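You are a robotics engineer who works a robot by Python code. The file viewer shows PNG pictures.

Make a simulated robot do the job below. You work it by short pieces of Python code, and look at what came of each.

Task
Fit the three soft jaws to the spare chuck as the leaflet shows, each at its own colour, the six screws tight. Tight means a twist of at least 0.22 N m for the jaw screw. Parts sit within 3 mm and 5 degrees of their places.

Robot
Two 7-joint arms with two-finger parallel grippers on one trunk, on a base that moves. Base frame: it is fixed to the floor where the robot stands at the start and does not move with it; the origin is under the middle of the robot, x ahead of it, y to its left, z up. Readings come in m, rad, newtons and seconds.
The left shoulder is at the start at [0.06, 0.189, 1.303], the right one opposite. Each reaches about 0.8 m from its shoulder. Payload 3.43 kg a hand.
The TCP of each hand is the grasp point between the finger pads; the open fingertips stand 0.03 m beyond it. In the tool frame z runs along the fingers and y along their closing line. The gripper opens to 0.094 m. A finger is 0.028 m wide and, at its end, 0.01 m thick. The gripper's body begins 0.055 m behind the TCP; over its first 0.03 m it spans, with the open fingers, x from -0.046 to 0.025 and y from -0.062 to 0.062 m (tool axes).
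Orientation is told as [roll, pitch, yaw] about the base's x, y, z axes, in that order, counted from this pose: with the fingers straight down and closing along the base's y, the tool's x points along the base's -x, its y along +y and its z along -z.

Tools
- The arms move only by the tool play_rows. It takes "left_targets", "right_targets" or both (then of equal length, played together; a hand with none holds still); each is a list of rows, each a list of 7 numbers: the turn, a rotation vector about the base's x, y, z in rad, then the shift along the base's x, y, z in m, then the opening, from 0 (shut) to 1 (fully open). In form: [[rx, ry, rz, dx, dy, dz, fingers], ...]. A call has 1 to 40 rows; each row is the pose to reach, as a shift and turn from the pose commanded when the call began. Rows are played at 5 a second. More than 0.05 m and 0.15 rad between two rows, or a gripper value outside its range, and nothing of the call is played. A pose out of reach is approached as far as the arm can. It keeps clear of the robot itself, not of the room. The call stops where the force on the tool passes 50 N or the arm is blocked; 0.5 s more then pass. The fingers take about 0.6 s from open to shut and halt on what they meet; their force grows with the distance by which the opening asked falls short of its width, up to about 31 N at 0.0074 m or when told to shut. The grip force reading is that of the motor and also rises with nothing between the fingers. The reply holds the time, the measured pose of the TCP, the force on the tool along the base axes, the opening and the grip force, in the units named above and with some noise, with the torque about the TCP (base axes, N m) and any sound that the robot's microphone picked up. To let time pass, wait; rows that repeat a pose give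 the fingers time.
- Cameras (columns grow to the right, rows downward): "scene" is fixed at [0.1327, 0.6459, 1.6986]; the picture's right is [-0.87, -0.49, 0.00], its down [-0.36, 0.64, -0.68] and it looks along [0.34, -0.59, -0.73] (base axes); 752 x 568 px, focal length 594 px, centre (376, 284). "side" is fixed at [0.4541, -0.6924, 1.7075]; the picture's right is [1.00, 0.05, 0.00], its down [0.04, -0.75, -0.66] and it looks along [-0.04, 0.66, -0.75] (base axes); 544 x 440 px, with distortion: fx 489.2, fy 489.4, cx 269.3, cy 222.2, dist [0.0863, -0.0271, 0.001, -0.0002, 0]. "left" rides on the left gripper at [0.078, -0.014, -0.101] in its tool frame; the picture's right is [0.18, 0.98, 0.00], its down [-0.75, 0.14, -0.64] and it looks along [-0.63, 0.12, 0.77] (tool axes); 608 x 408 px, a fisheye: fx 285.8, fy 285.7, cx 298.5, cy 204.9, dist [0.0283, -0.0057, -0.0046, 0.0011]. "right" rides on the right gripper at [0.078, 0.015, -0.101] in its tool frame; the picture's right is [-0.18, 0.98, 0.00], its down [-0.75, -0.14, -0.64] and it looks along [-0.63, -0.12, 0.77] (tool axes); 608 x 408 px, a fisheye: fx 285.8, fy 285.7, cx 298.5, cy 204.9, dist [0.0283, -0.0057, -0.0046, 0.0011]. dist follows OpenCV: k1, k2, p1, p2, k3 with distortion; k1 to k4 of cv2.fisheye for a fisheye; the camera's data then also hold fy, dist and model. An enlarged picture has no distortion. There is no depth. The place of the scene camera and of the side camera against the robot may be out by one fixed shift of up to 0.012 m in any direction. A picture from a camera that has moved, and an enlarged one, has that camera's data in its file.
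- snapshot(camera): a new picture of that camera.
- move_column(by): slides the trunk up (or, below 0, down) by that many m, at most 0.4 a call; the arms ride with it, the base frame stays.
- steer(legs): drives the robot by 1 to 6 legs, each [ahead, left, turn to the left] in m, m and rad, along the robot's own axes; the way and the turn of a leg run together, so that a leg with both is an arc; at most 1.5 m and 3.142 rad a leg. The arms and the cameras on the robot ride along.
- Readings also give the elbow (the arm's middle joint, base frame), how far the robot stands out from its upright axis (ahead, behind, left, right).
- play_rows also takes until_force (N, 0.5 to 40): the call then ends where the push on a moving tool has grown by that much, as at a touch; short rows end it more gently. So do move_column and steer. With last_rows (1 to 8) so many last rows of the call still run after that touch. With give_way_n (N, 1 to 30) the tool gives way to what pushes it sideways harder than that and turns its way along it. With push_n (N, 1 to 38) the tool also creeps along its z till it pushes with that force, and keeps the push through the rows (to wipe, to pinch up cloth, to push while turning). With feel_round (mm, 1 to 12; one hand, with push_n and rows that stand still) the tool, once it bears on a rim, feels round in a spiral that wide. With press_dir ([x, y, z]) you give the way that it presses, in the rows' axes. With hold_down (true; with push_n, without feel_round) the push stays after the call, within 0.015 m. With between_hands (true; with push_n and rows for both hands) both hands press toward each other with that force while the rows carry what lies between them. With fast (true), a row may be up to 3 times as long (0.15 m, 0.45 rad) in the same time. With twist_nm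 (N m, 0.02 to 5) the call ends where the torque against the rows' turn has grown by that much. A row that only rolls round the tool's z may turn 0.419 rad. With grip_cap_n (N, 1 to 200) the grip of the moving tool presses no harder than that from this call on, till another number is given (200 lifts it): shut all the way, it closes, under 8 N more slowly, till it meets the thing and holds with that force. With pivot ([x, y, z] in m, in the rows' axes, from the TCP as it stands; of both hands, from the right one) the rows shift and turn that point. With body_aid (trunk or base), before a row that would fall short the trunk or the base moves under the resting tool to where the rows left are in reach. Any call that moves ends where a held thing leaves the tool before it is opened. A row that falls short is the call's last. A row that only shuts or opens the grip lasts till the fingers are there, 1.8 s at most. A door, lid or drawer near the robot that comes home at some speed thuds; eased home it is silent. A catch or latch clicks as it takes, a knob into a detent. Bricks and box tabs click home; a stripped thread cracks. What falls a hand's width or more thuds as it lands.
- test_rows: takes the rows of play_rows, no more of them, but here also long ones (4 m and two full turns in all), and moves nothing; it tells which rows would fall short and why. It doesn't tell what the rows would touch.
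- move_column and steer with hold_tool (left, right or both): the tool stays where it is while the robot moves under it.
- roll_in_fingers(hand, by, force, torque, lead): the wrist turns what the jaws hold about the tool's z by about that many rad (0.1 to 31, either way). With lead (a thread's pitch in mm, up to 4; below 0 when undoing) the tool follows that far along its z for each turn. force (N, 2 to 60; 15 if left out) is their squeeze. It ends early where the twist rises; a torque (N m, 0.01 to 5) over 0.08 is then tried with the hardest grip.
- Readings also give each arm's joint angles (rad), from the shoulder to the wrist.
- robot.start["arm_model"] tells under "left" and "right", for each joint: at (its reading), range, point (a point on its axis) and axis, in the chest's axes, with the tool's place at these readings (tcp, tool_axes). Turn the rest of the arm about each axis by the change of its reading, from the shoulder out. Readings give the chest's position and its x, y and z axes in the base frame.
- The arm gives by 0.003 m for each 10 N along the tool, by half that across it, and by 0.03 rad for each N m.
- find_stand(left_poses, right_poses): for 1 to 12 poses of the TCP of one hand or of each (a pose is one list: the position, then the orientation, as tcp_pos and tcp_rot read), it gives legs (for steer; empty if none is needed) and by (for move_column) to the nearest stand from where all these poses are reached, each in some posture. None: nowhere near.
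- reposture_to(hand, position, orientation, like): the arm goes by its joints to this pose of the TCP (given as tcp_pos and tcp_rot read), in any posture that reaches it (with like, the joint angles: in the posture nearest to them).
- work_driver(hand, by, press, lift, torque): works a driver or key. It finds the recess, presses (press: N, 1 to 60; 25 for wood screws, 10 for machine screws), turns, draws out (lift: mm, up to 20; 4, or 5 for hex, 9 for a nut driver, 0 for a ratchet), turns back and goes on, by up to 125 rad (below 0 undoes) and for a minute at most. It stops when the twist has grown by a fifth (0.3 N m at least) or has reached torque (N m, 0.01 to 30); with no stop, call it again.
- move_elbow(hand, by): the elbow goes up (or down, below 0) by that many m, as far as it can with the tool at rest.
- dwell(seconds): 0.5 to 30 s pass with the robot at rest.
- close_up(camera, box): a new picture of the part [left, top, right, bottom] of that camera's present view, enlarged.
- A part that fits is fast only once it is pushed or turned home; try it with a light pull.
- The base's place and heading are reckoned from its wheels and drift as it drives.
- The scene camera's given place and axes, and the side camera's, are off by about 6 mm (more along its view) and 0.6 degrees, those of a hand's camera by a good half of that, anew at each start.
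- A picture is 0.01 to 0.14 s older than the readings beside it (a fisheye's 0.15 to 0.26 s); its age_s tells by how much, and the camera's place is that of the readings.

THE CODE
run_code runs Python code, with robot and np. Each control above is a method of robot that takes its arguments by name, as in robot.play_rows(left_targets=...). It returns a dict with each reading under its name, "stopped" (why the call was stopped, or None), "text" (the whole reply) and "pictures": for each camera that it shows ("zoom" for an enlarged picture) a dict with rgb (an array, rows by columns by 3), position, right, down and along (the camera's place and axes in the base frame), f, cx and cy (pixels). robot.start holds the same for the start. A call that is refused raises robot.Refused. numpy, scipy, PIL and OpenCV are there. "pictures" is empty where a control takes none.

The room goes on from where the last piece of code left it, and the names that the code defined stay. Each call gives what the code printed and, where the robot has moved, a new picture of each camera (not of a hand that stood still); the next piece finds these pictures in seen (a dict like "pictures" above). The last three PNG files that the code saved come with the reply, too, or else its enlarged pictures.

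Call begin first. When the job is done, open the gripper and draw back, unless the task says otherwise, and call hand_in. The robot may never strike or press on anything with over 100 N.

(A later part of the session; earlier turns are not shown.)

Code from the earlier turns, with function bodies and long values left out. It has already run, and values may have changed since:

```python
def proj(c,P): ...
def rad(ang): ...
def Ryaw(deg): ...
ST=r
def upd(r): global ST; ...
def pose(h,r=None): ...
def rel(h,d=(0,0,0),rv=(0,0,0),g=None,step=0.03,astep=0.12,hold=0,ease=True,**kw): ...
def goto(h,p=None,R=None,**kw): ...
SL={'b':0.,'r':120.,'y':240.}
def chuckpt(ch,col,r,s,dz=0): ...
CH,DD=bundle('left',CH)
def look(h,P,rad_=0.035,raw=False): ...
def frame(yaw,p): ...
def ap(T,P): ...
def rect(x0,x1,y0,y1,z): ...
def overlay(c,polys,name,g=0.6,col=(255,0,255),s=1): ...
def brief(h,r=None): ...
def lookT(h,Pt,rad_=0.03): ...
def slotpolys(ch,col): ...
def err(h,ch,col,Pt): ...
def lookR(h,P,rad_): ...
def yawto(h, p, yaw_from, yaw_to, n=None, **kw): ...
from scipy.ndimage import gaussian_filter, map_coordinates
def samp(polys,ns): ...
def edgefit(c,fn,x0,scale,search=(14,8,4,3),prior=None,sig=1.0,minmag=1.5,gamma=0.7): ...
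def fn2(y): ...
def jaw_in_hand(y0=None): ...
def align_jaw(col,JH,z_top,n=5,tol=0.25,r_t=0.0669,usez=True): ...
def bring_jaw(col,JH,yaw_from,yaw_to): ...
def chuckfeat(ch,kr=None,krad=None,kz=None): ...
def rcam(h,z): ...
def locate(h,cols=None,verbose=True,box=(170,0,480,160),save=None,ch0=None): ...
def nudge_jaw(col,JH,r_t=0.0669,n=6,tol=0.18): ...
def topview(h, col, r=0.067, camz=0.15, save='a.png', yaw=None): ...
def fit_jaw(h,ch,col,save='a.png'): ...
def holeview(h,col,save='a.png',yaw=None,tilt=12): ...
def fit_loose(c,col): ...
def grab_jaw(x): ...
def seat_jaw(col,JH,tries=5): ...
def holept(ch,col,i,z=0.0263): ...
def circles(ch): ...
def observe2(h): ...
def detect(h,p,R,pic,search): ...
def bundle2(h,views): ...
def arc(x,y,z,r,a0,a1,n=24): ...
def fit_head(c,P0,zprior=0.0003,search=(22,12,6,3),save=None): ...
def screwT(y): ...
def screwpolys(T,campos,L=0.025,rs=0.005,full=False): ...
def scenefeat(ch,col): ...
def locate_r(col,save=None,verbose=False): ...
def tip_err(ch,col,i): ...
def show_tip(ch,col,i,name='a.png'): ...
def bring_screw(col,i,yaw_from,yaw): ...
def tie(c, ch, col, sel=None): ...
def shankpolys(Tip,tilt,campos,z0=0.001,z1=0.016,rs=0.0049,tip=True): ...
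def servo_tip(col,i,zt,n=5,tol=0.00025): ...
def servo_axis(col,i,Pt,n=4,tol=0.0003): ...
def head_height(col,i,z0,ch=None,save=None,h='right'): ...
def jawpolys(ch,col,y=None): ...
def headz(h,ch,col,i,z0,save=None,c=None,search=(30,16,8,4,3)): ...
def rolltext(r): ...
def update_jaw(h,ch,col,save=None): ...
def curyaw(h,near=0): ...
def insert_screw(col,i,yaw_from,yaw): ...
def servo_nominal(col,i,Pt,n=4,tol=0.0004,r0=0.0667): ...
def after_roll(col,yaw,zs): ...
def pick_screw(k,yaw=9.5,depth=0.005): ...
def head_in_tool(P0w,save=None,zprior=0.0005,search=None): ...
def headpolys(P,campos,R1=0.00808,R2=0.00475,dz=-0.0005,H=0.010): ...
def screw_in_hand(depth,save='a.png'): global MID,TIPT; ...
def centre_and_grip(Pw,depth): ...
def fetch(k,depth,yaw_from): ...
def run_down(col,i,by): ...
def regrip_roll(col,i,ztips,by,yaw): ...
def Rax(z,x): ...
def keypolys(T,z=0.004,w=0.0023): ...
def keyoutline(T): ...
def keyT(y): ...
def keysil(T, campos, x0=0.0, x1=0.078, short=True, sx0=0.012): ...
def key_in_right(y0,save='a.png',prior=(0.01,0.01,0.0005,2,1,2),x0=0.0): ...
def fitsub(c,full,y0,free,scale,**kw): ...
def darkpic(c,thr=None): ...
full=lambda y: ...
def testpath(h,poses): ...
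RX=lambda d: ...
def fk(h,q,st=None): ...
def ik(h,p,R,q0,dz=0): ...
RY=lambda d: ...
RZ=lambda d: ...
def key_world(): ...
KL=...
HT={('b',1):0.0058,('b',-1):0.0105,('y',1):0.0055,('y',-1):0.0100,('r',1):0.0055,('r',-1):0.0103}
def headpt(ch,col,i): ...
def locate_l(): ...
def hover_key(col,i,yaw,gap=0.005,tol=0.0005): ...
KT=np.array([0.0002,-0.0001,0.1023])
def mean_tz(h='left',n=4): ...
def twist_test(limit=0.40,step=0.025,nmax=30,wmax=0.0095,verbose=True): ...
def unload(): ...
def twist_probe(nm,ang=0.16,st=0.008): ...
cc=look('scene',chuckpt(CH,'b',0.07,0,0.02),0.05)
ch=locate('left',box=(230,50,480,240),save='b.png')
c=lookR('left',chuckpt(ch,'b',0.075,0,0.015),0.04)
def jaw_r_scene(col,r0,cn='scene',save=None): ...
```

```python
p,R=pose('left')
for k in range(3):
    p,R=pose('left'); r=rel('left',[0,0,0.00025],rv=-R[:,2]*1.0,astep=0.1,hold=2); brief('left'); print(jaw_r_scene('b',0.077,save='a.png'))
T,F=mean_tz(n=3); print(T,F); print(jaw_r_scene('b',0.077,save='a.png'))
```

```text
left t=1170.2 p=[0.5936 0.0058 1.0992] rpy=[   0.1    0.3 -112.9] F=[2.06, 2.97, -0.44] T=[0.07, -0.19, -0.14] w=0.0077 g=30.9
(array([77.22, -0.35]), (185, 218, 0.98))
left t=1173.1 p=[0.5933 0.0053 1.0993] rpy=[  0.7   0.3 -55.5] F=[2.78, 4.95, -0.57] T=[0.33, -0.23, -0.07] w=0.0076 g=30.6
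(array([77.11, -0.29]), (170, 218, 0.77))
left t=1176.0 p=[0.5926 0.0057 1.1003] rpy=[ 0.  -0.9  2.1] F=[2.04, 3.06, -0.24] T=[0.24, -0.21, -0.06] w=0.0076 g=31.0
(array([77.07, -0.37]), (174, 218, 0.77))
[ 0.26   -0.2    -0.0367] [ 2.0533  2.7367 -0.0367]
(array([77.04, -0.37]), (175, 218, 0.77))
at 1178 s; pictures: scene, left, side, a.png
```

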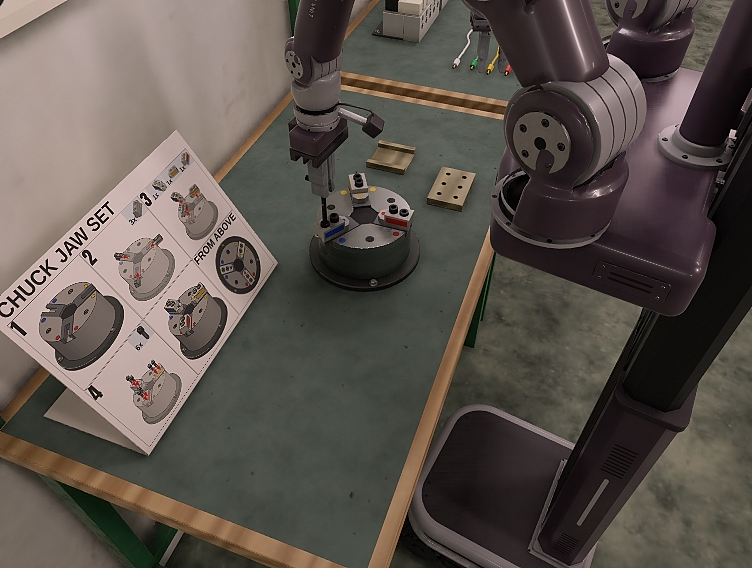

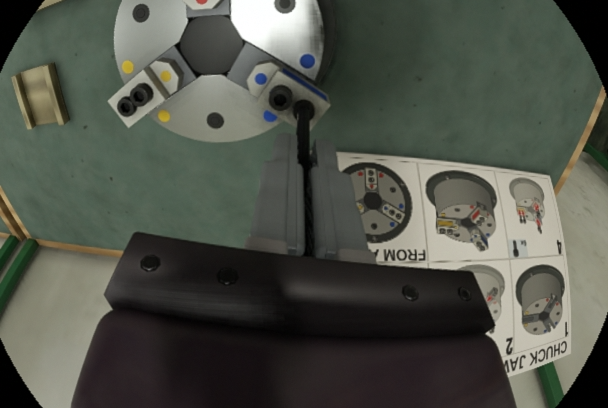

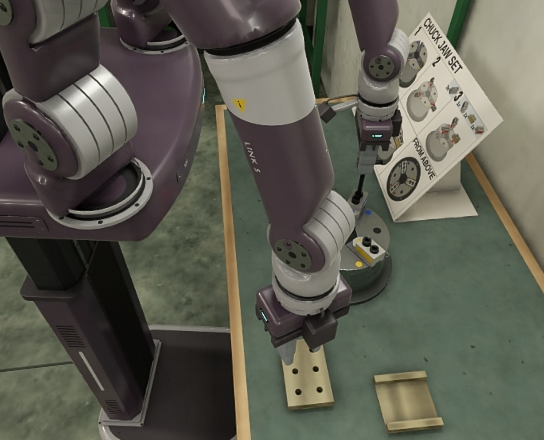

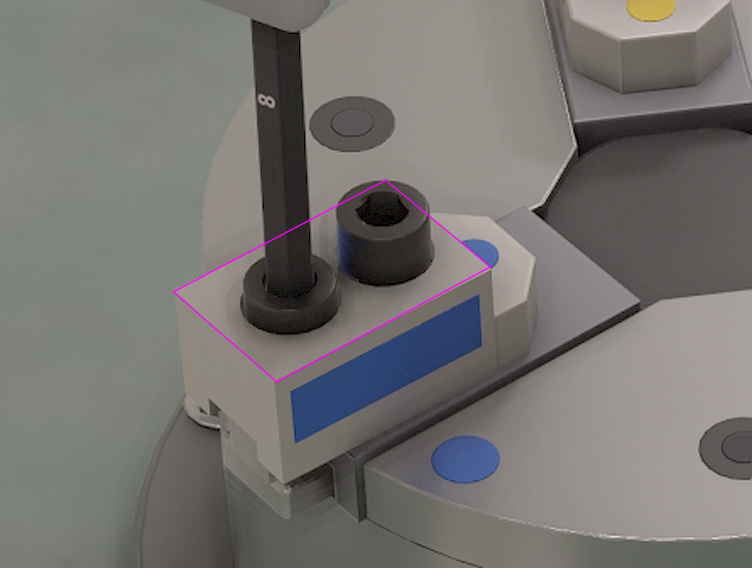

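```python
r=goto('left',R=Ryaw(69.6),astep=0.1,hold=2); brief('left')
r=rel('left',[0,0,0.0004],rv=[0,0,0.5],astep=0.1,hold=2); brief('left'); print(jaw_r_scene('b',0.076))
inw=-rad(CH[3])
for k in range(5):
    ch=locate_l(); p,R=pose('left'); e=err('left',ch,'b',KT); print(' tip r,s,z',np.round(e,2),ST['left_mean force'])
    d=min(0.003,e[0]/1000-0.0765)
    if d<0.0003: break
    r=rel('left',inw*d-rad(CH[3]+90)*e[1]/1000*0.5,step=0.001,ease=False,until_force=4,hold=1); brief('left')
    print(jaw_r_scene('b',e[0]/1000-0.01-d,save='a.png'))
    if r['stopped']: break
ck1,_=lookT('left',KT,0.025); overlay(ck1,keyoutline(KL),'b.png',0.5);
```

```text
left t=1180.8 p=[0.5907 0.0043 1.0989] rpy=[-0.2  0.5 69.7] F=[0.64, 0.74, -0.32] T=[0.04, -0.02, 0.01] w=0.0076 g=30.8
left t=1182.7 p=[0.5917 0.0048 1.0999] rpy=[-0.2  0.3 98.5] F=[0.7, -0.04, -1.66] T=[0.0, -0.1, -0.02] w=0.0076 g=30.8
(array([73.26, -0.73]), (182, 218, 0.79))
 tip r,s,z [82.25 -0.96 26.67] [0.7, -0.21, -1.75]
left t=1184.4 p=[0.5909 0.0012 1.1004] rpy=[-0.1  0.2 98.4] F=[-0.2, 0.2, -0.7] T=[0.04, -0.07, -0.02] w=0.0076 g=30.7
(array([71.15, -0.66]), (184, 218, 0.79))
 tip r,s,z [79.76 -1.06 26.15] [0.26, 0.65, 0.03]
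left t=1186.2 p=[ 0.5877 -0.0021  1.1006] rpy=[-0.3  0.2 98.4] F=[1.2, 0.4, -0.1] T=[0.07, -0.17, -0.03] w=0.0076 g=31.3
(array([68.26, -1.11]), (177, 218, 0.5))
 tip r,s,z [76.86 -0.22 26.17] [1.03, 0.55, -0.81]
left t=1187.9 p=[ 0.5878 -0.0011  1.0996] rpy=[-0.3  0.2 98.4] F=[1.5, 1.1, -1.2] T=[0.04, -0.18, 0.03] w=0.0076 g=30.7
(array([67.72, -1.13]), (179, 218, 0.5))
 tip r,s,z [76.06  0.07 26.31] [1.69, 1.04, -1.03]
at 1188 s; pictures: scene, left, side, a.png, b.png
```

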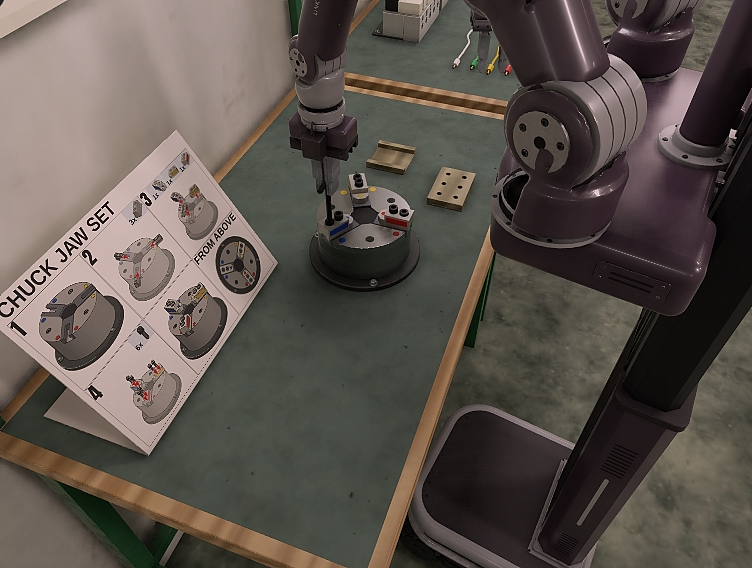

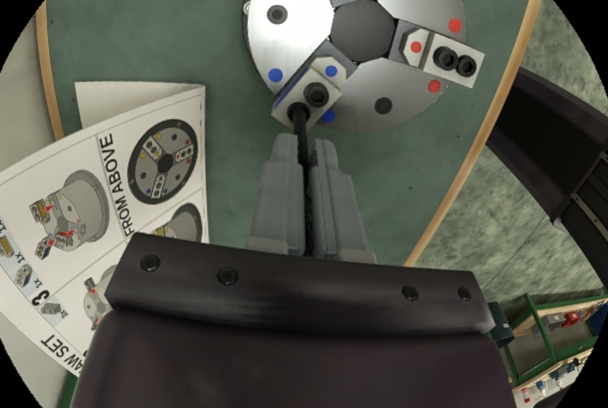

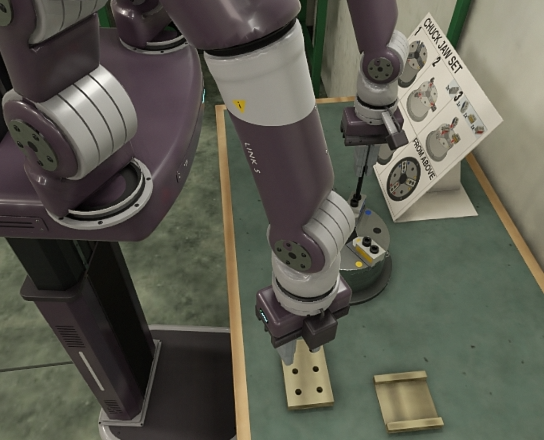

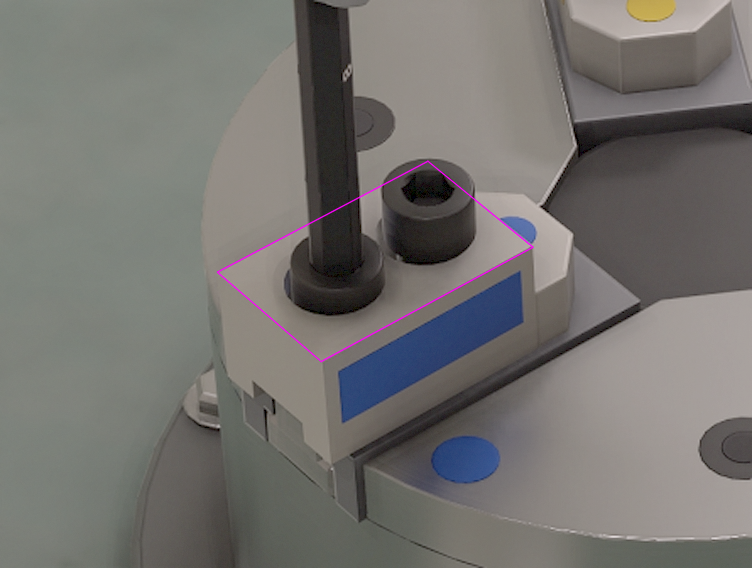

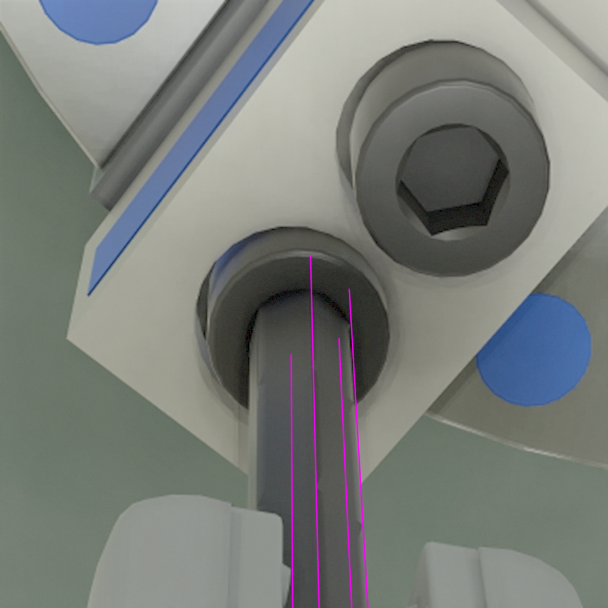

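```python
r=rel('left',-inw*0.0005+[0,0,0.018],step=0.003,hold=1,until_force=6); brief('left')
goto('left',R=Ryaw(69.6),hold=2)
def key_tip(save='a.png'):
    # key shaft in the left tool frame from the left camera (tip height held fixed)
    global KT
    ct,_=lookT('left',[0,0,0.075],0.028)
    def f(y):
        A=np.array([y[2],y[3],0.0123]); B=np.array([y[0],y[1],KT[2]]); H=lambda a:0.00462*np.array([np.cos(np.radians(a)),np.sin(np.radians(a)),0])
        M=A+(B-A)*0.62
        return [np.array([B+H(60),B+H(0),B+H(-60)]),np.array([B+H(60),M+H(60)]),np.array([B+H(-120),M+H(-120)])]
    y,q=fitsub(ct,f,[KT[0],KT[1],0,0],[0,1],[1e-3]*4,search=(20,12,6,3),minmag=1.0,gamma=0.5)
    print(' key tip',np.round(y[:2]*1000,2),q,'w',ST['left_gripper_width']); overlay(ct,f(y),save,0.5); return y,q
y,q=key_tip()
ch=locate_l(); update_jaw('left',ch,'b')
p,R=pose('left'); TL=np.eye(4); TL[:3,:3]=R; TL[:3,3]=p
cc=look('scene',p+R@np.array([-0.005,0,0.06]),0.065); overlay(cc,keyoutline(TL@KL)[:2],'b.png',0.5);
```

```text
left t=1190.5 p=[ 0.5872 -0.0004  1.1179] rpy=[ 0.1  0.3 98.5] F=[0.3, 0.3, 0.2] T=[0.01, 0.0, 0.0] w=0.0076 g=31.0
 key tip [-0.94 -0.08] (100, 112, 0.17) w 0.0076
  jaw b [67.71  0.24  0.65] (161, 175, 0.25)
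at 1193 s; pictures: scene, left, side, a.png, b.png
```

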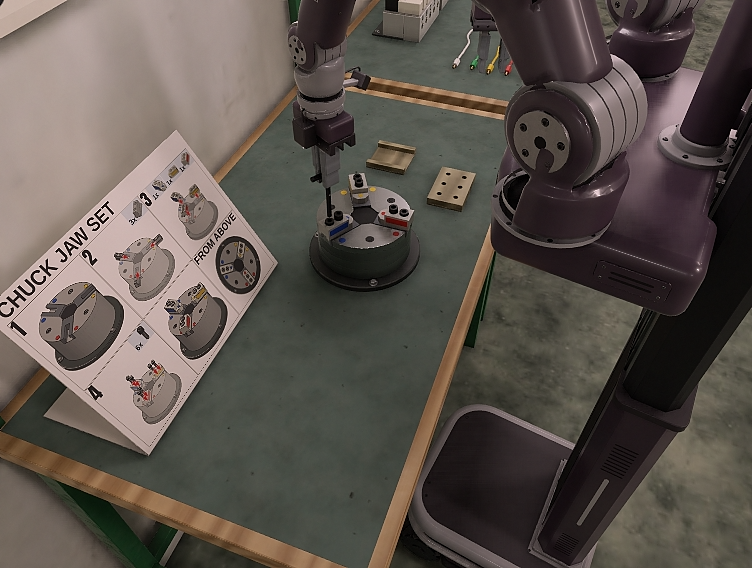

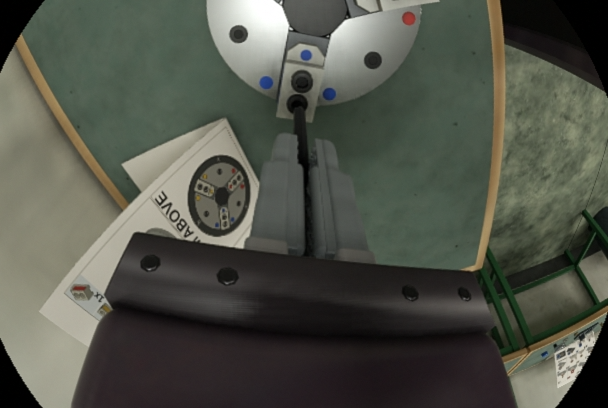

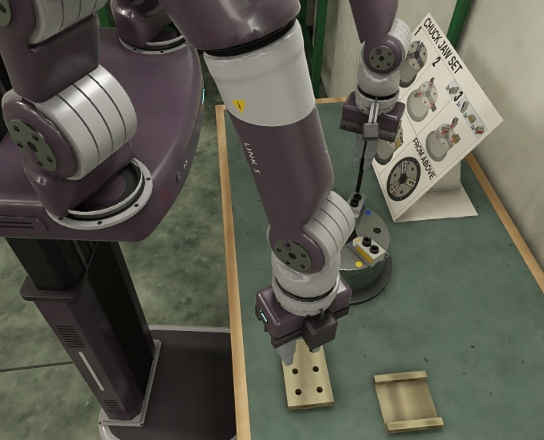

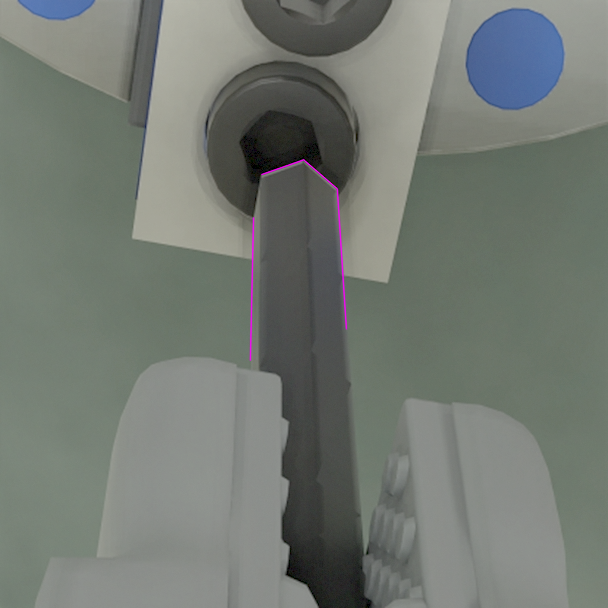

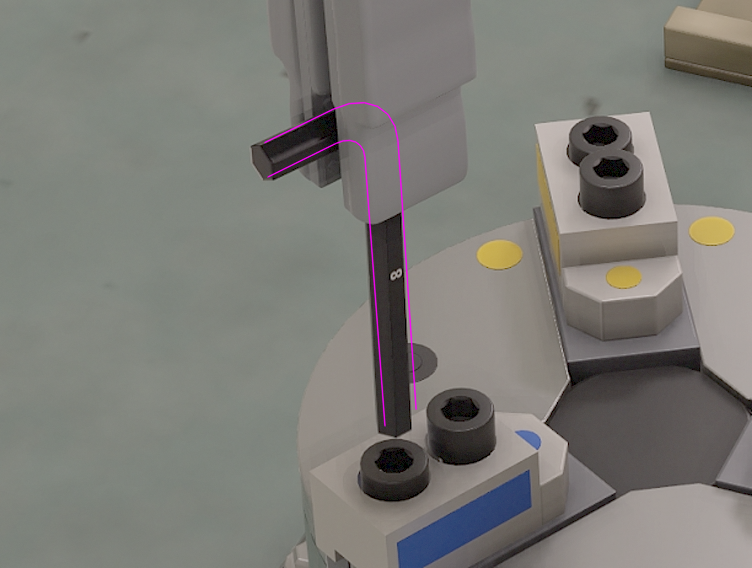

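```python
KT[:2]=y[:2]; KL[:3,3]=KT
NUTR={'b':0.0669,'y':0.0670,'r':0.0668}
def headpt(ch,col,i): return chuckpt(ch,col,NUTR[col]+0.01*i,0,0.0263+HT[(col,i)])
def hover_key(col,i,yaw,gap=0.005,tol=0.0005):
    R=Ryaw(yaw); p,_=pose('left')
    if p[2]<1.124: rel('left',[0,0,1.126-p[2]],step=0.01)
    P=headpt(CH,col,i)-R@KT
    y0=curyaw('left',np.degrees(ST['left_joint angles'][0]+ST['left_joint angles'][6]))
    yawto('left',np.r_[P[:2],1.127],y0,yaw,hold=2)
    for k in range(6):
        ch=locate_l(); p,R=pose('left'); d=p+R@KT-headpt(ch,col,i); print('  tip-head',np.round(d*1000,2))
        if k==5 or (np.linalg.norm(d[:2])<tol and abs(d[2]-gap)<0.001): break
        e=np.r_[-d[:2],gap-d[2]]; rel('left',np.where(np.abs(e)>0.0012,e-np.sign(e)*0.0003,e*0.7),step=0.005,hold=1)
    return ch
ch=hover_key('b',-1,69.6)
r=upd(robot.work_driver(hand='left',by=30.0,press=10,lift=5,torque=0.3)); brief('left')
print(jaw_r_scene('b',0.0675,save='a.png'))
```

```text
tip-head [ 0.37  0.42 16.23]
  tip-head [-0.08 -0.22  6.38]
  tip-head [-0.26  0.19  4.54]
left t=1260.7 p=[ 0.5811 -0.0212  1.1098] rpy=[ -0.3   0.1 -23.7] F=[-0.27, 0.08, 3.58] T=[-0.02, 0.0, -0.02] w=0.0076 g=30.8 | turned: 0.0 / stopped: the bit has found no recess
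(array([67.77, -0.58]), (197, 218, 0.24))
at 1261 s; pictures: scene, left, side, a.png
```

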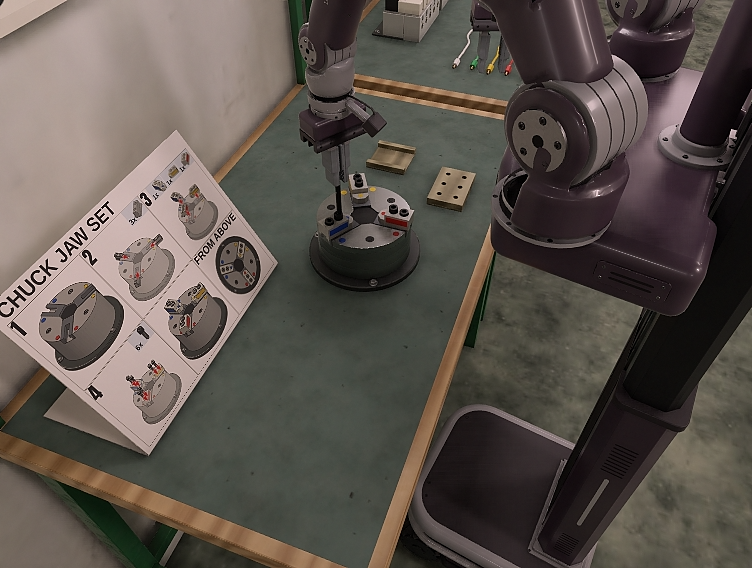

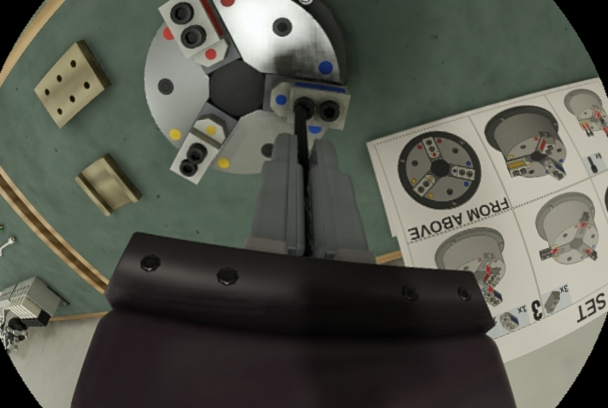

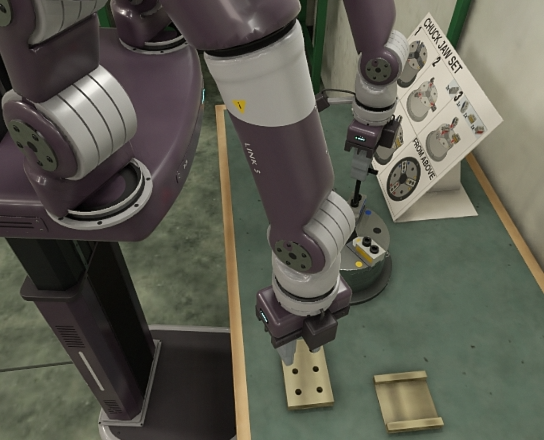

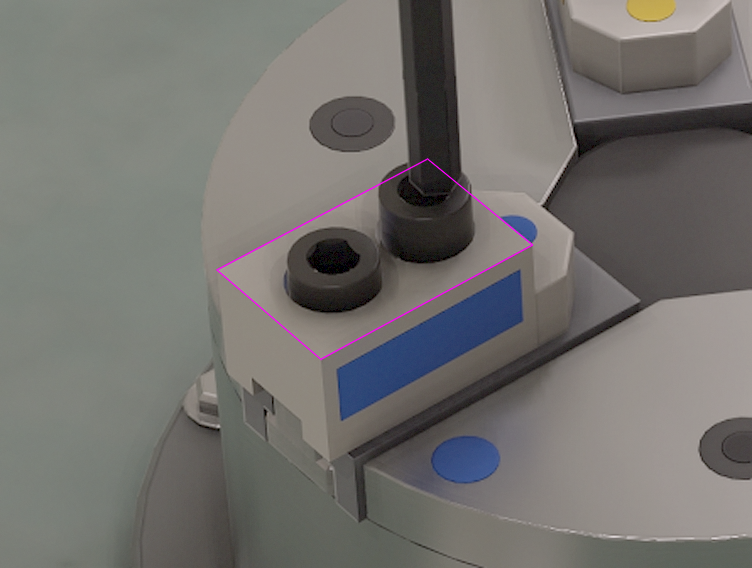

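```python
def hexpoly(P,ang):
    pts=[]
    for k in range(6):
        a=ang+60*k; A=P+0.00468*rad(a); B=P+0.00468*rad(a+60); M=(A+B)/2-[0,0,0.0005]
        pts+=[A,(A+M)/2-[0,0,0.00012],M,(M+B)/2-[0,0,0.00012]]
    return np.array(pts+[pts[0]])
def gradscore(c,polys,g=None):
    A,B=samp(polys,[[2]*(len(P)-1) for P in polys]); uv=proj(c,A); t=proj(c,A+B*1e-4)-uv; t/=np.linalg.norm(t,axis=1)[:,None]; n=np.c_[-t[:,1],t[:,0]]
    s=lambda q:map_coordinates(g,[q[:,1]-0.5,q[:,0]-0.5],order=1,mode='nearest')
    return np.mean(np.minimum(np.abs(s(uv+2*n)-s(uv-2*n)),25))
from scipy.optimize import minimize
def socket(ch,col,i,save='a.png',h='left'):
    P0=headpt(ch,col,i); c=lookR(h,P0,0.015); g=gaussian_filter(255*(c['rgb'].astype(float).mean(2)/255)**0.5,1.5)
    a=np.degrees(np.arctan2(c['position'][1]-P0[1],c['position'][0]-P0[0]))
    rim=lambda P:[arc(P[0],P[1],P[2]-0.0005,0.00808,a+100,a+260,16),arc(P[0],P[1],P[2]-0.0002,0.0077,a-70,a+70,14)]
    g2=gaussian_filter(g,2); best=[]
    for dx in np.arange(-0.0015,0.0016,0.0003):
        for dy in np.arange(-0.0015,0.0016,0.0003):
            P=P0+[dx,dy,0]; best.append((gradscore(c,rim(P),g2),dx,dy))
    best.sort(reverse=True); out=[]
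    for _,dx,dy in best[:3]:
        sc=[gradscore(c,[hexpoly(P0+[dx,dy,0],an)],g2) for an in range(0,60,3)]; an=3*int(np.argmax(sc))
        F=lambda v:-(gradscore(c,[hexpoly(P0+[v[0]/1e3,v[1]/1e3,0],v[2]*10)],g)+0.7*gradscore(c,rim(P0+[v[0]/1e3,v[1]/1e3,0]),g))
        s=minimize(F,[dx*1e3,dy*1e3,an/10],method='Nelder-Mead',options=dict(xatol=0.01,fatol=0.01,initial_simplex=np.array([dx*1e3,dy*1e3,an/10])+np.vstack([np.zeros(3),0.2*np.eye(3)])))
        out.append((s.fun,s.x))
    out.sort(key=lambda o:o[0]); v=out[0][1]; P=P0+[v[0]/1e3,v[1]/1e3,0]; an=(v[2]*10)%60
    print('  socket',col,i,'off',np.round(v[:2],2),'hex %.1f score %.1f'%(an,-out[0][0]))
    if save: overlay(c,[hexpoly(P,an)]+rim(P),save,0.45)
    return P-P0,an
def view_pose(col,i,yaw):
    R=Ryaw(yaw); P=headpt(CH,col,i)-R@KT-0.008*R[:,0]
    p,_=pose('left')
    if p[2]<1.124: rel('left',[0,0,1.126-p[2]],step=0.005)
    y0=curyaw('left',np.degrees(ST['left_joint angles'][0]+ST['left_joint angles'][6]))
    yawto('left',np.r_[P[:2],1.128],y0,yaw,hold=2)
    return locate_l()
ch=view_pose('b',-1,69.6)
off,an=socket(ch,'b',-1); socket(ch,'b',1,'b.png'); y,q=key_tip('c.png')
```

```text
socket b -1 off [ 0.33 -0.44] hex 54.6 score 28.1
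  socket b 1 off [ 0.38 -0.05] hex 32.2 score 16.7
 key tip [-0.62  0.06] (107, 112, 0.28) w 0.0076
at 1266 s; pictures: scene, left, side, a.png, b.png, c.png
```

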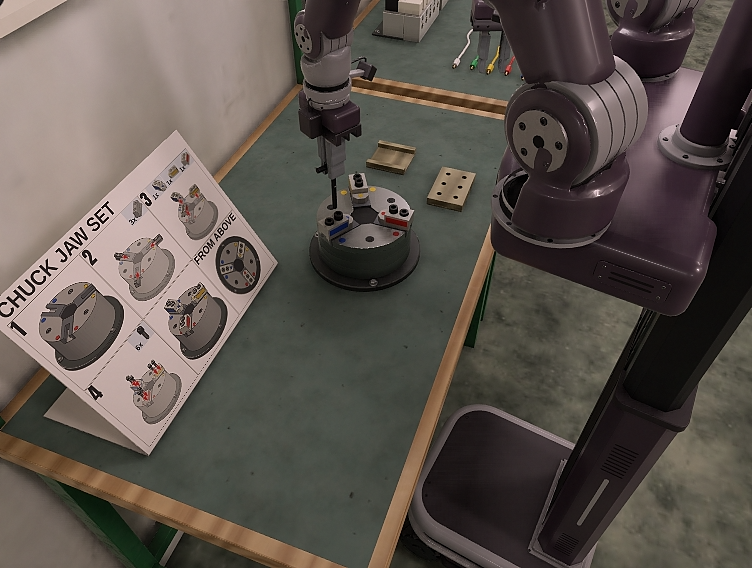

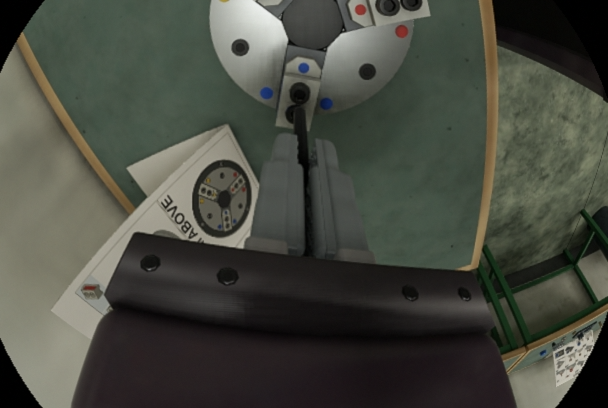

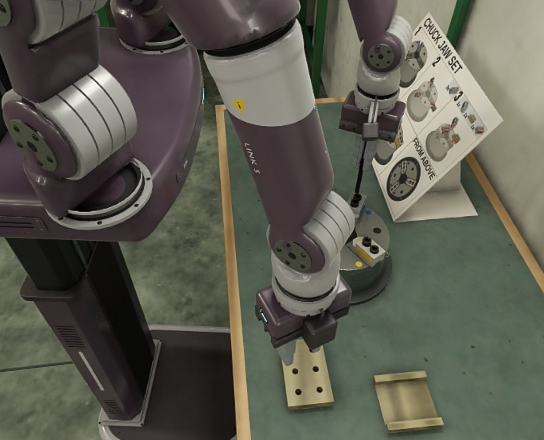

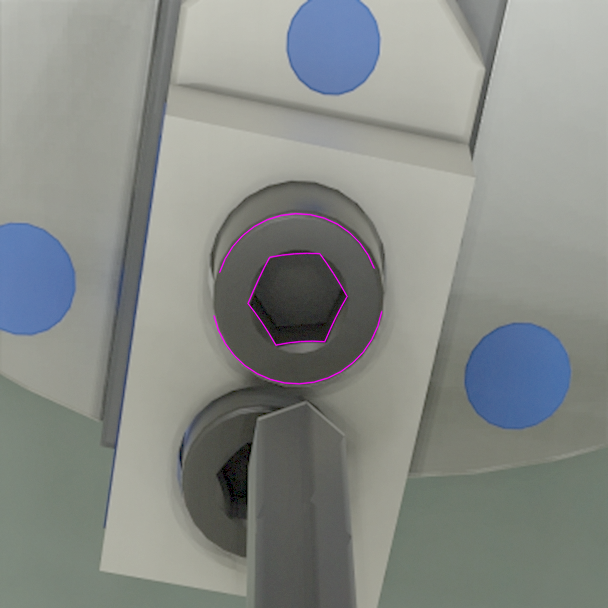

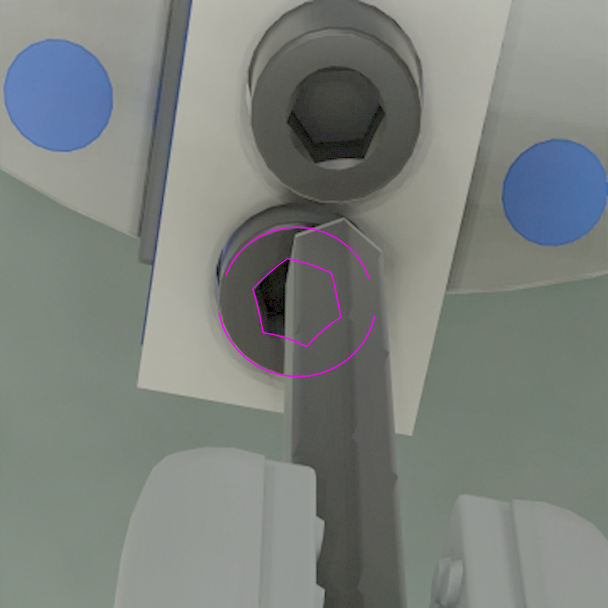

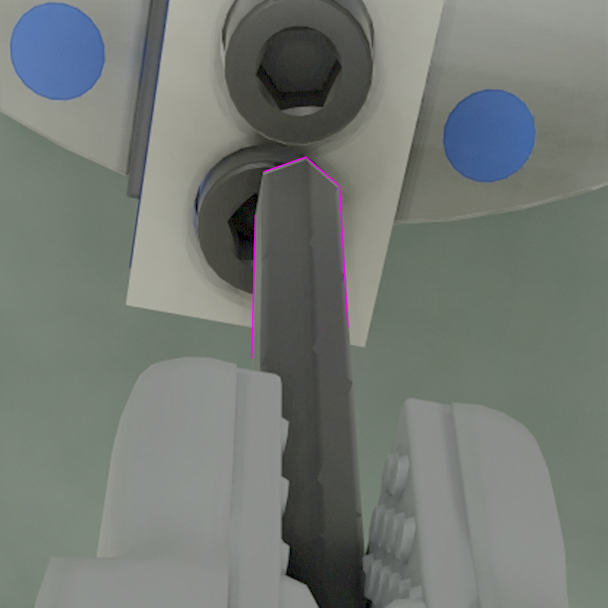

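```python
KT[:2]=y[:2]; KL[:3,3]=KT
def locate_l(): return locate('left',verbose=False,box=(160,0,460,190))
def key_err(col,i,off):
    ch=locate_l(); p,R=pose('left'); return p+R@KT-(headpt(ch,col,i)+off)
def put_key(col,i,off,yaw,tries=6):
    R=Ryaw(yaw); p,_=pose('left'); y0=curyaw('left',np.degrees(ST['left_joint angles'][0]+ST['left_joint angles'][6]))
    P=headpt(CH,col,i)+off-R@KT
    yawto('left',np.r_[P[:2],max(p[2],P[2]+0.007)],y0,yaw,hold=1)
    goto('left',P+[0,0,0.005],R,step=0.006,hold=2)
    for k in range(6):
        d=key_err(col,i,off); print('  tip-head',np.round(d*1000,2),round(curyaw('left',yaw)-yaw,1))
        if k==5 or (np.linalg.norm(d[:2])<0.00035 and d[2]<0.0028): break
        e=np.r_[-d[:2],0.0018-d[2]]; rel('left',np.where(np.abs(e)>0.0012,e-np.sign(e)*0.0003,e*0.7),step=0.003,hold=1)
    for t in range(tries):
        r=rel('left',[0,0,-0.0055-d[2]],step=0.0008,ease=False,until_force=3)
        d=key_err(col,i,off); print('  down',np.round(d*1000,2),ST['left_mean force'],bool(r['stopped']))
        if d[2]<-0.0035: return d
        rel('left',np.r_[-d[:2]*0.8,0.0002],step=0.001,hold=1)
        d=key_err(col,i,off); print('  shift',np.round(d*1000,2),ST['left_mean force'])
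    return None
d=put_key('b',-1,off,114.6); brief('left')
c=look('scene',chuckpt(CH,'b',0.06,0,0.035),0.03); overlay(c,[],'a.png',0.45);
```

```text
tip-head [-1.05  0.45  4.83] 0.0
  tip-head [-0.45  0.2   2.44] 0.0
  tip-head [0.14 0.23 1.64] 0.0
  down [-0.34 -0.87 -1.04] [0.03, 0.16, 1.12] True
  shift [ 0.63  0.47 -0.86] [0.5, 0.1, -0.3]
  down [ 0.07  0.31 -5.65] [-0.46, 0.33, -0.58] False
left t=1277.3 p=[ 0.5825 -0.0214  1.1054] rpy=[  0.1   0.  114.6] F=[-0.46, 0.33, -0.58] T=[0.05, -0.02, 0.0] w=0.0076 g=30.6
at 1277 s; pictures: scene, left, side, a.png
```

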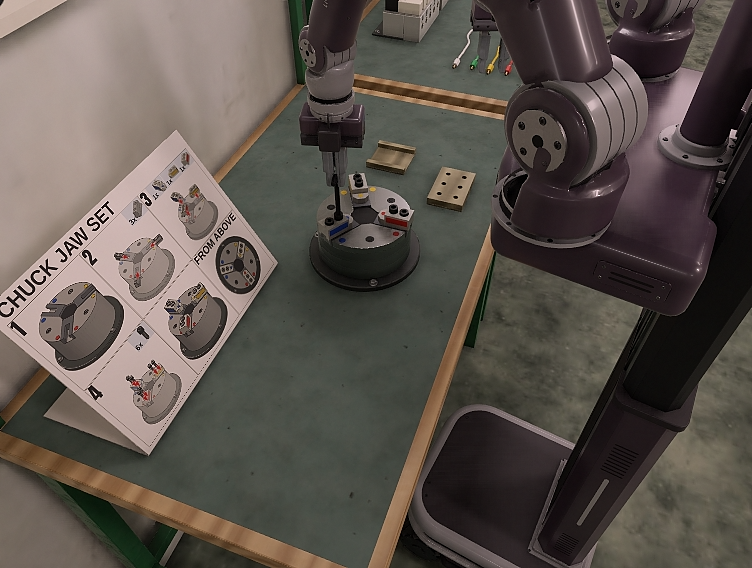

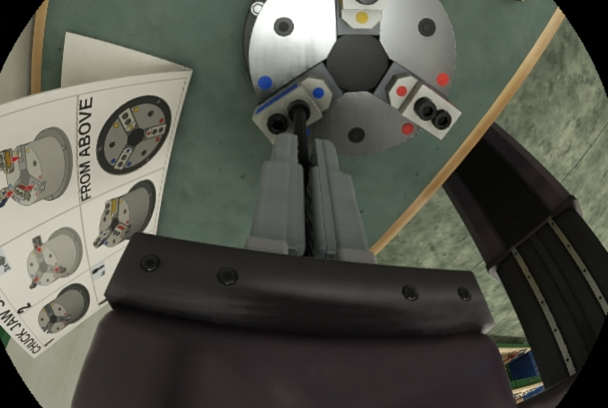

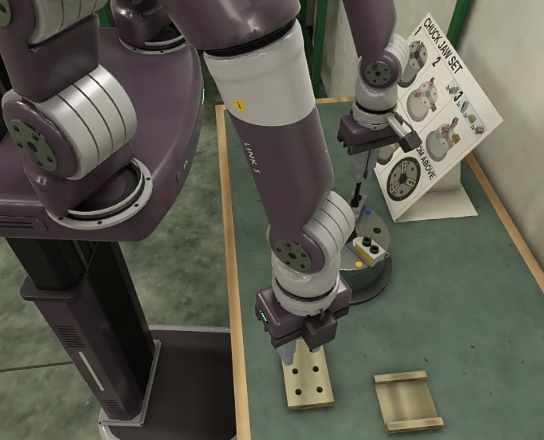

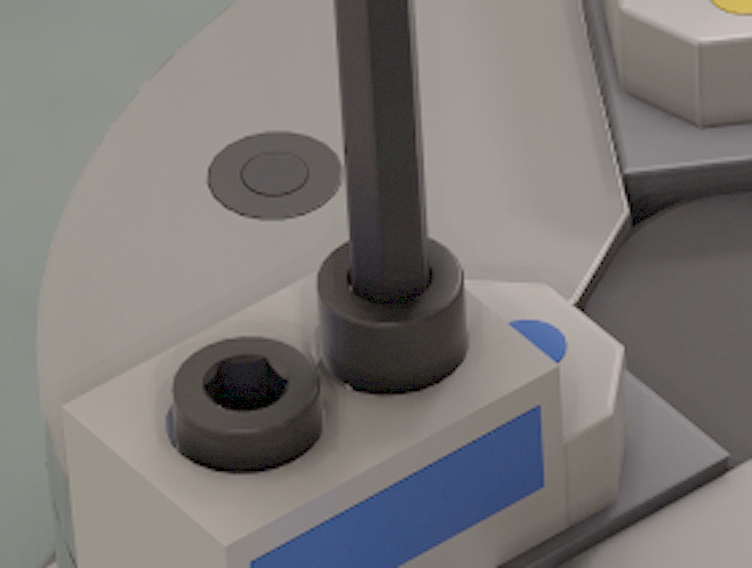

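```python
HT.update({('b',-1):0.0097,('y',-1):0.0095,('r',-1):0.0097,('b',1):0.0053,('y',1):0.0052,('r',1):0.0052})
def lyaw(): return curyaw('left',np.degrees(ST['left_joint angles'][0]+ST['left_joint angles'][6]))
def stroke(col,i,deg,nm=0.12,astep=0.14):
    p,R=pose('left'); y0=lyaw(); ang=np.radians(deg); dz=min(ang/6.283*0.0015,max(0,HT[(col,i)]-0.005))
    n=int(np.ceil(ang/astep)); assert n<=40
    rows=[[0,0,-ang*k/n,0,0,-min(dz,ang*k/n/6.283*0.0015),0.0] for k in range(1,n+1)]
    r=upd(robot.play_rows(left_targets=[[float(x) for x in q] for q in rows],pivot=[float(x) for x in R@KT],twist_nm=nm))
    done=y0-lyaw(); HT[(col,i)]=max(0.005,HT[(col,i)]-done/360*0.0015)
    print(' stroke %.0f deg'%done,'HT %.1f'%(HT[(col,i)]*1000),'F',r['left_wrist_force'],'T',r['left_wrist_torque'],'w',r['left_gripper_width'],r['stopped'])
    return r,done
def key_out():
    T,F=mean_tz(n=1)
    p,R=pose('left'); rel('left',rv=[0,0,0.03 if T[2]<0.08 else 0.06],hold=1)
    r=rel('left',[0,0,0.013],step=0.002,until_force=8)
    if r['stopped']: brief('left')
    return not r['stopped']
def reseat(col,i,ymax,guess=None):
    # look at the socket, then put the key in at the highest usable yaw
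    yv=guess if guess is not None else ymax-30
    R=Ryaw(yv); P=headpt(CH,col,i)-R@KT-0.008*R[:,0]; p,_=pose('left')
    z=max(P[2]+0.012,1.116)
    if p[2]<z-0.003: rel('left',[0,0,z-p[2]],step=0.005)
    yawto('left',np.r_[P[:2],z],lyaw(),yv,hold=2); ch=locate_l(); off,an=socket(ch,col,i,'b.png')
    yaw=an+60*np.floor((ymax-an)/60)
    if guess is not None: print('  expected',round(guess,1),'found',round(yaw,1))
    return put_key(col,i,off,yaw),yaw
r,done=stroke('b',-1,298)
yaw=114.6
if not r['stopped'] and key_out():
    d,yaw=reseat('b',-1,150,yaw+4)
    if d is not None: r,done=stroke('b',-1,298)
print(jaw_r_scene('b',0.0675,save='a.png'))
```

```text
stroke 298 deg HT 8.5 F [-1.4, 0.3, -0.1] T [0.02, 0.05, 0.03] w 0.0076 None
  socket b -1 off [ 0.31 -0.77] hex 0.8 score 29.7
  expected 118.6 found 120.8
  tip-head [0.82 0.47 3.99] 0.4
  tip-head [-0.26  0.49  1.29] 0.4
  tip-head [0.42 0.16 1.91] 0.4
  tip-head [ 0.16 -0.36  2.  ] 0.4
  tip-head [-0.6   0.03  2.13] 0.4
  tip-head [0.02 0.06 1.26] 0.4
  down [-0.14 -0.23 -0.07] [-0.41, -0.12, -0.2] True
  shift [-0.04 -0.26 -0.15] [0.56, -0.02, -0.05]
  down [ 0.53  0.47 -5.14] [-0.47, 1.14, 0.07] False
 stroke 298 deg HT 7.2 F [0.8, 1.2, -0.8] T [0.07, 0.01, -0.02] w 0.0076 None
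(array([67.16, -0.4 ]), (194, 218, 0.49))
at 1320 s; pictures: scene, left, side, b.png, a.png
```

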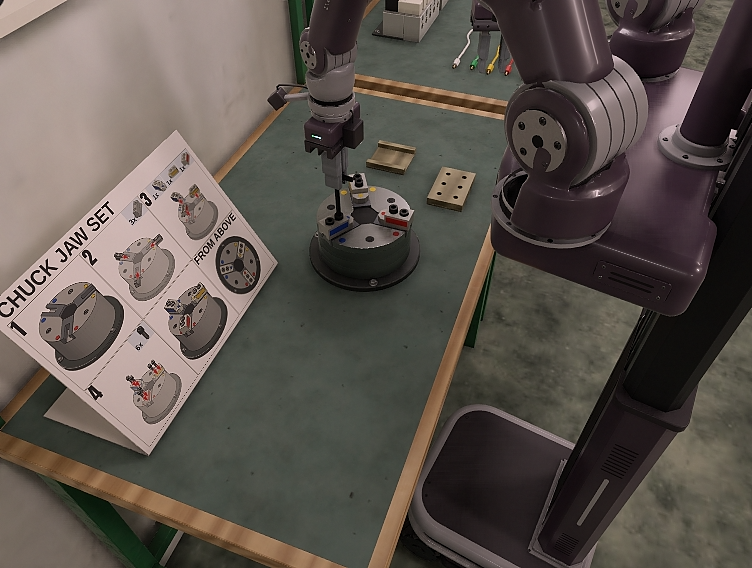

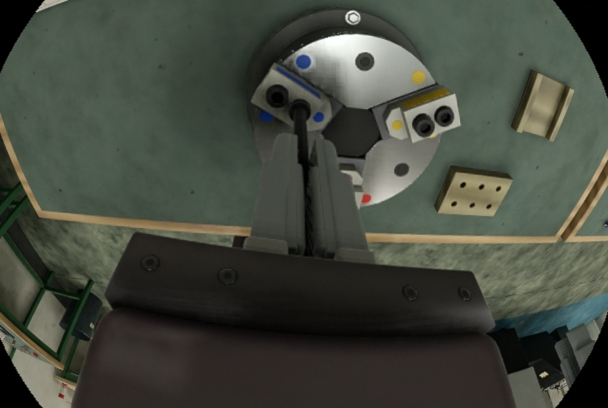

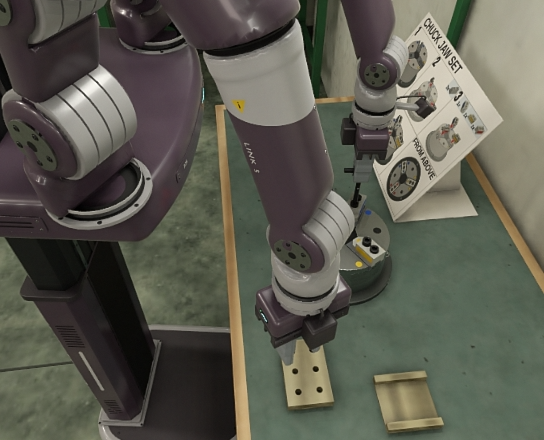

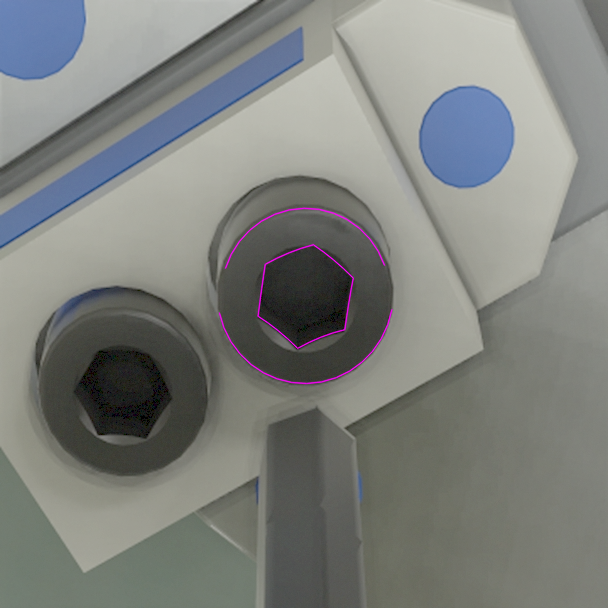

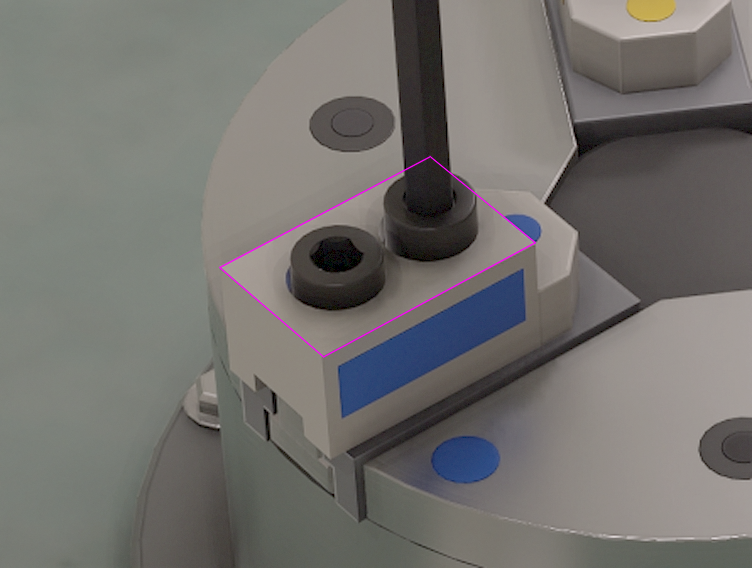

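```python
def yawlims():
    j1=np.degrees(ST['left_joint angles'][0]); return j1-167,j1+166
def more_strokes(col,i,nmax,nm=0.12):
    for k in range(nmax):
        ycur=lyaw()
        if not key_out(): return False
        lo,hi=yawlims(); g=ycur+3; g=g+60*np.floor((hi-3-g)/60)
        d,yaw=reseat(col,i,hi,g)
        if d is None: print('key not in'); return False
        lo,hi=yawlims(); r,done=stroke(col,i,min(315,lyaw()-lo),nm)
        if r['stopped']: return True
    return None
res_=more_strokes('b',-1,4); print(res_,lyaw()); print(mean_tz(n=3))
print(jaw_r_scene('b',0.067,save='a.png'))
```

```text
socket b -1 off [ 0.64 -0.72] hex 8.1 score 30.7
  expected 126.1 found 128.1
  tip-head [-0.79 -0.13  4.59] 0.3
  tip-head [-0.28 -0.41  2.21] 0.3
  tip-head [ 1.08 -0.4   2.26] 0.3
  tip-head [-0.16  0.86  2.54] 0.3
  tip-head [-0.02 -0.52  1.61] 0.3
  tip-head [0.09 0.4  1.83] 0.3
  down [-0.22  0.22 -0.27] [0.06, 0.01, -0.4] True
  shift [-0.11  0.18 -0.33] [-0.12, 0.1, -0.01]
  down [ 0.35 -0.17 -0.45] [0.25, 0.15, -0.18] True
  shift [-0.22 -0.48 -0.31] [-0.31, 0.42, -0.12]
  down [-0.37 -0.38 -0.37] [0.17, 0.24, -0.25] True
  shift [-0.23  0.49 -0.33] [0.21, 0.27, -0.16]
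  down [ 0.04  0.58 -1.21] [-0.19, 0.91, -0.57] True
  shift [ 0.03  0.61 -1.34] [-0.15, 0.7, 0.18]
  down [-0.32  0.37 -3.89] [0.13, 0.8, -0.38] False
 stroke 315 deg HT 5.9 F [-0.6, -0.2, -1.2] T [0.01, 0.13, -0.01] w 0.0076 None
  socket b -1 off [ 0.48 -0.82] hex 57.6 score 30.6
  expected 116.4 found 117.6
  tip-head [-1.18 -0.36  5.02] 0.2
  tip-head [-0.29  0.49  1.83] 0.2
  tip-head [-0.49 -0.01  3.08] 0.2
  tip-head [ 0.37 -0.01  1.54] 0.2
  tip-head [ 0.38 -0.01  1.53] 0.2
  tip-head [-0.4   0.38  1.68] 0.2
  down [-0.43  0.3  -5.44] [0.35, 0.19, -0.31] False
 stroke 296 deg HT 5.0 F [0.5, 0.6, -0.8] T [0.1, -0.05, 0.02] w 0.0076 stopped in row 38 (left hand): the torque grew by the amount asked; the commanded pose is now the measured one
True -177.96069116763366
(array([ 0.0767, -0.0633,  0.    ]), array([ 0.3333,  0.73  , -0.3533]))
(array([67.13, -0.37]), (183, 218, 0.45))
at 1400 s; pictures: scene, side, b.png, a.png
```

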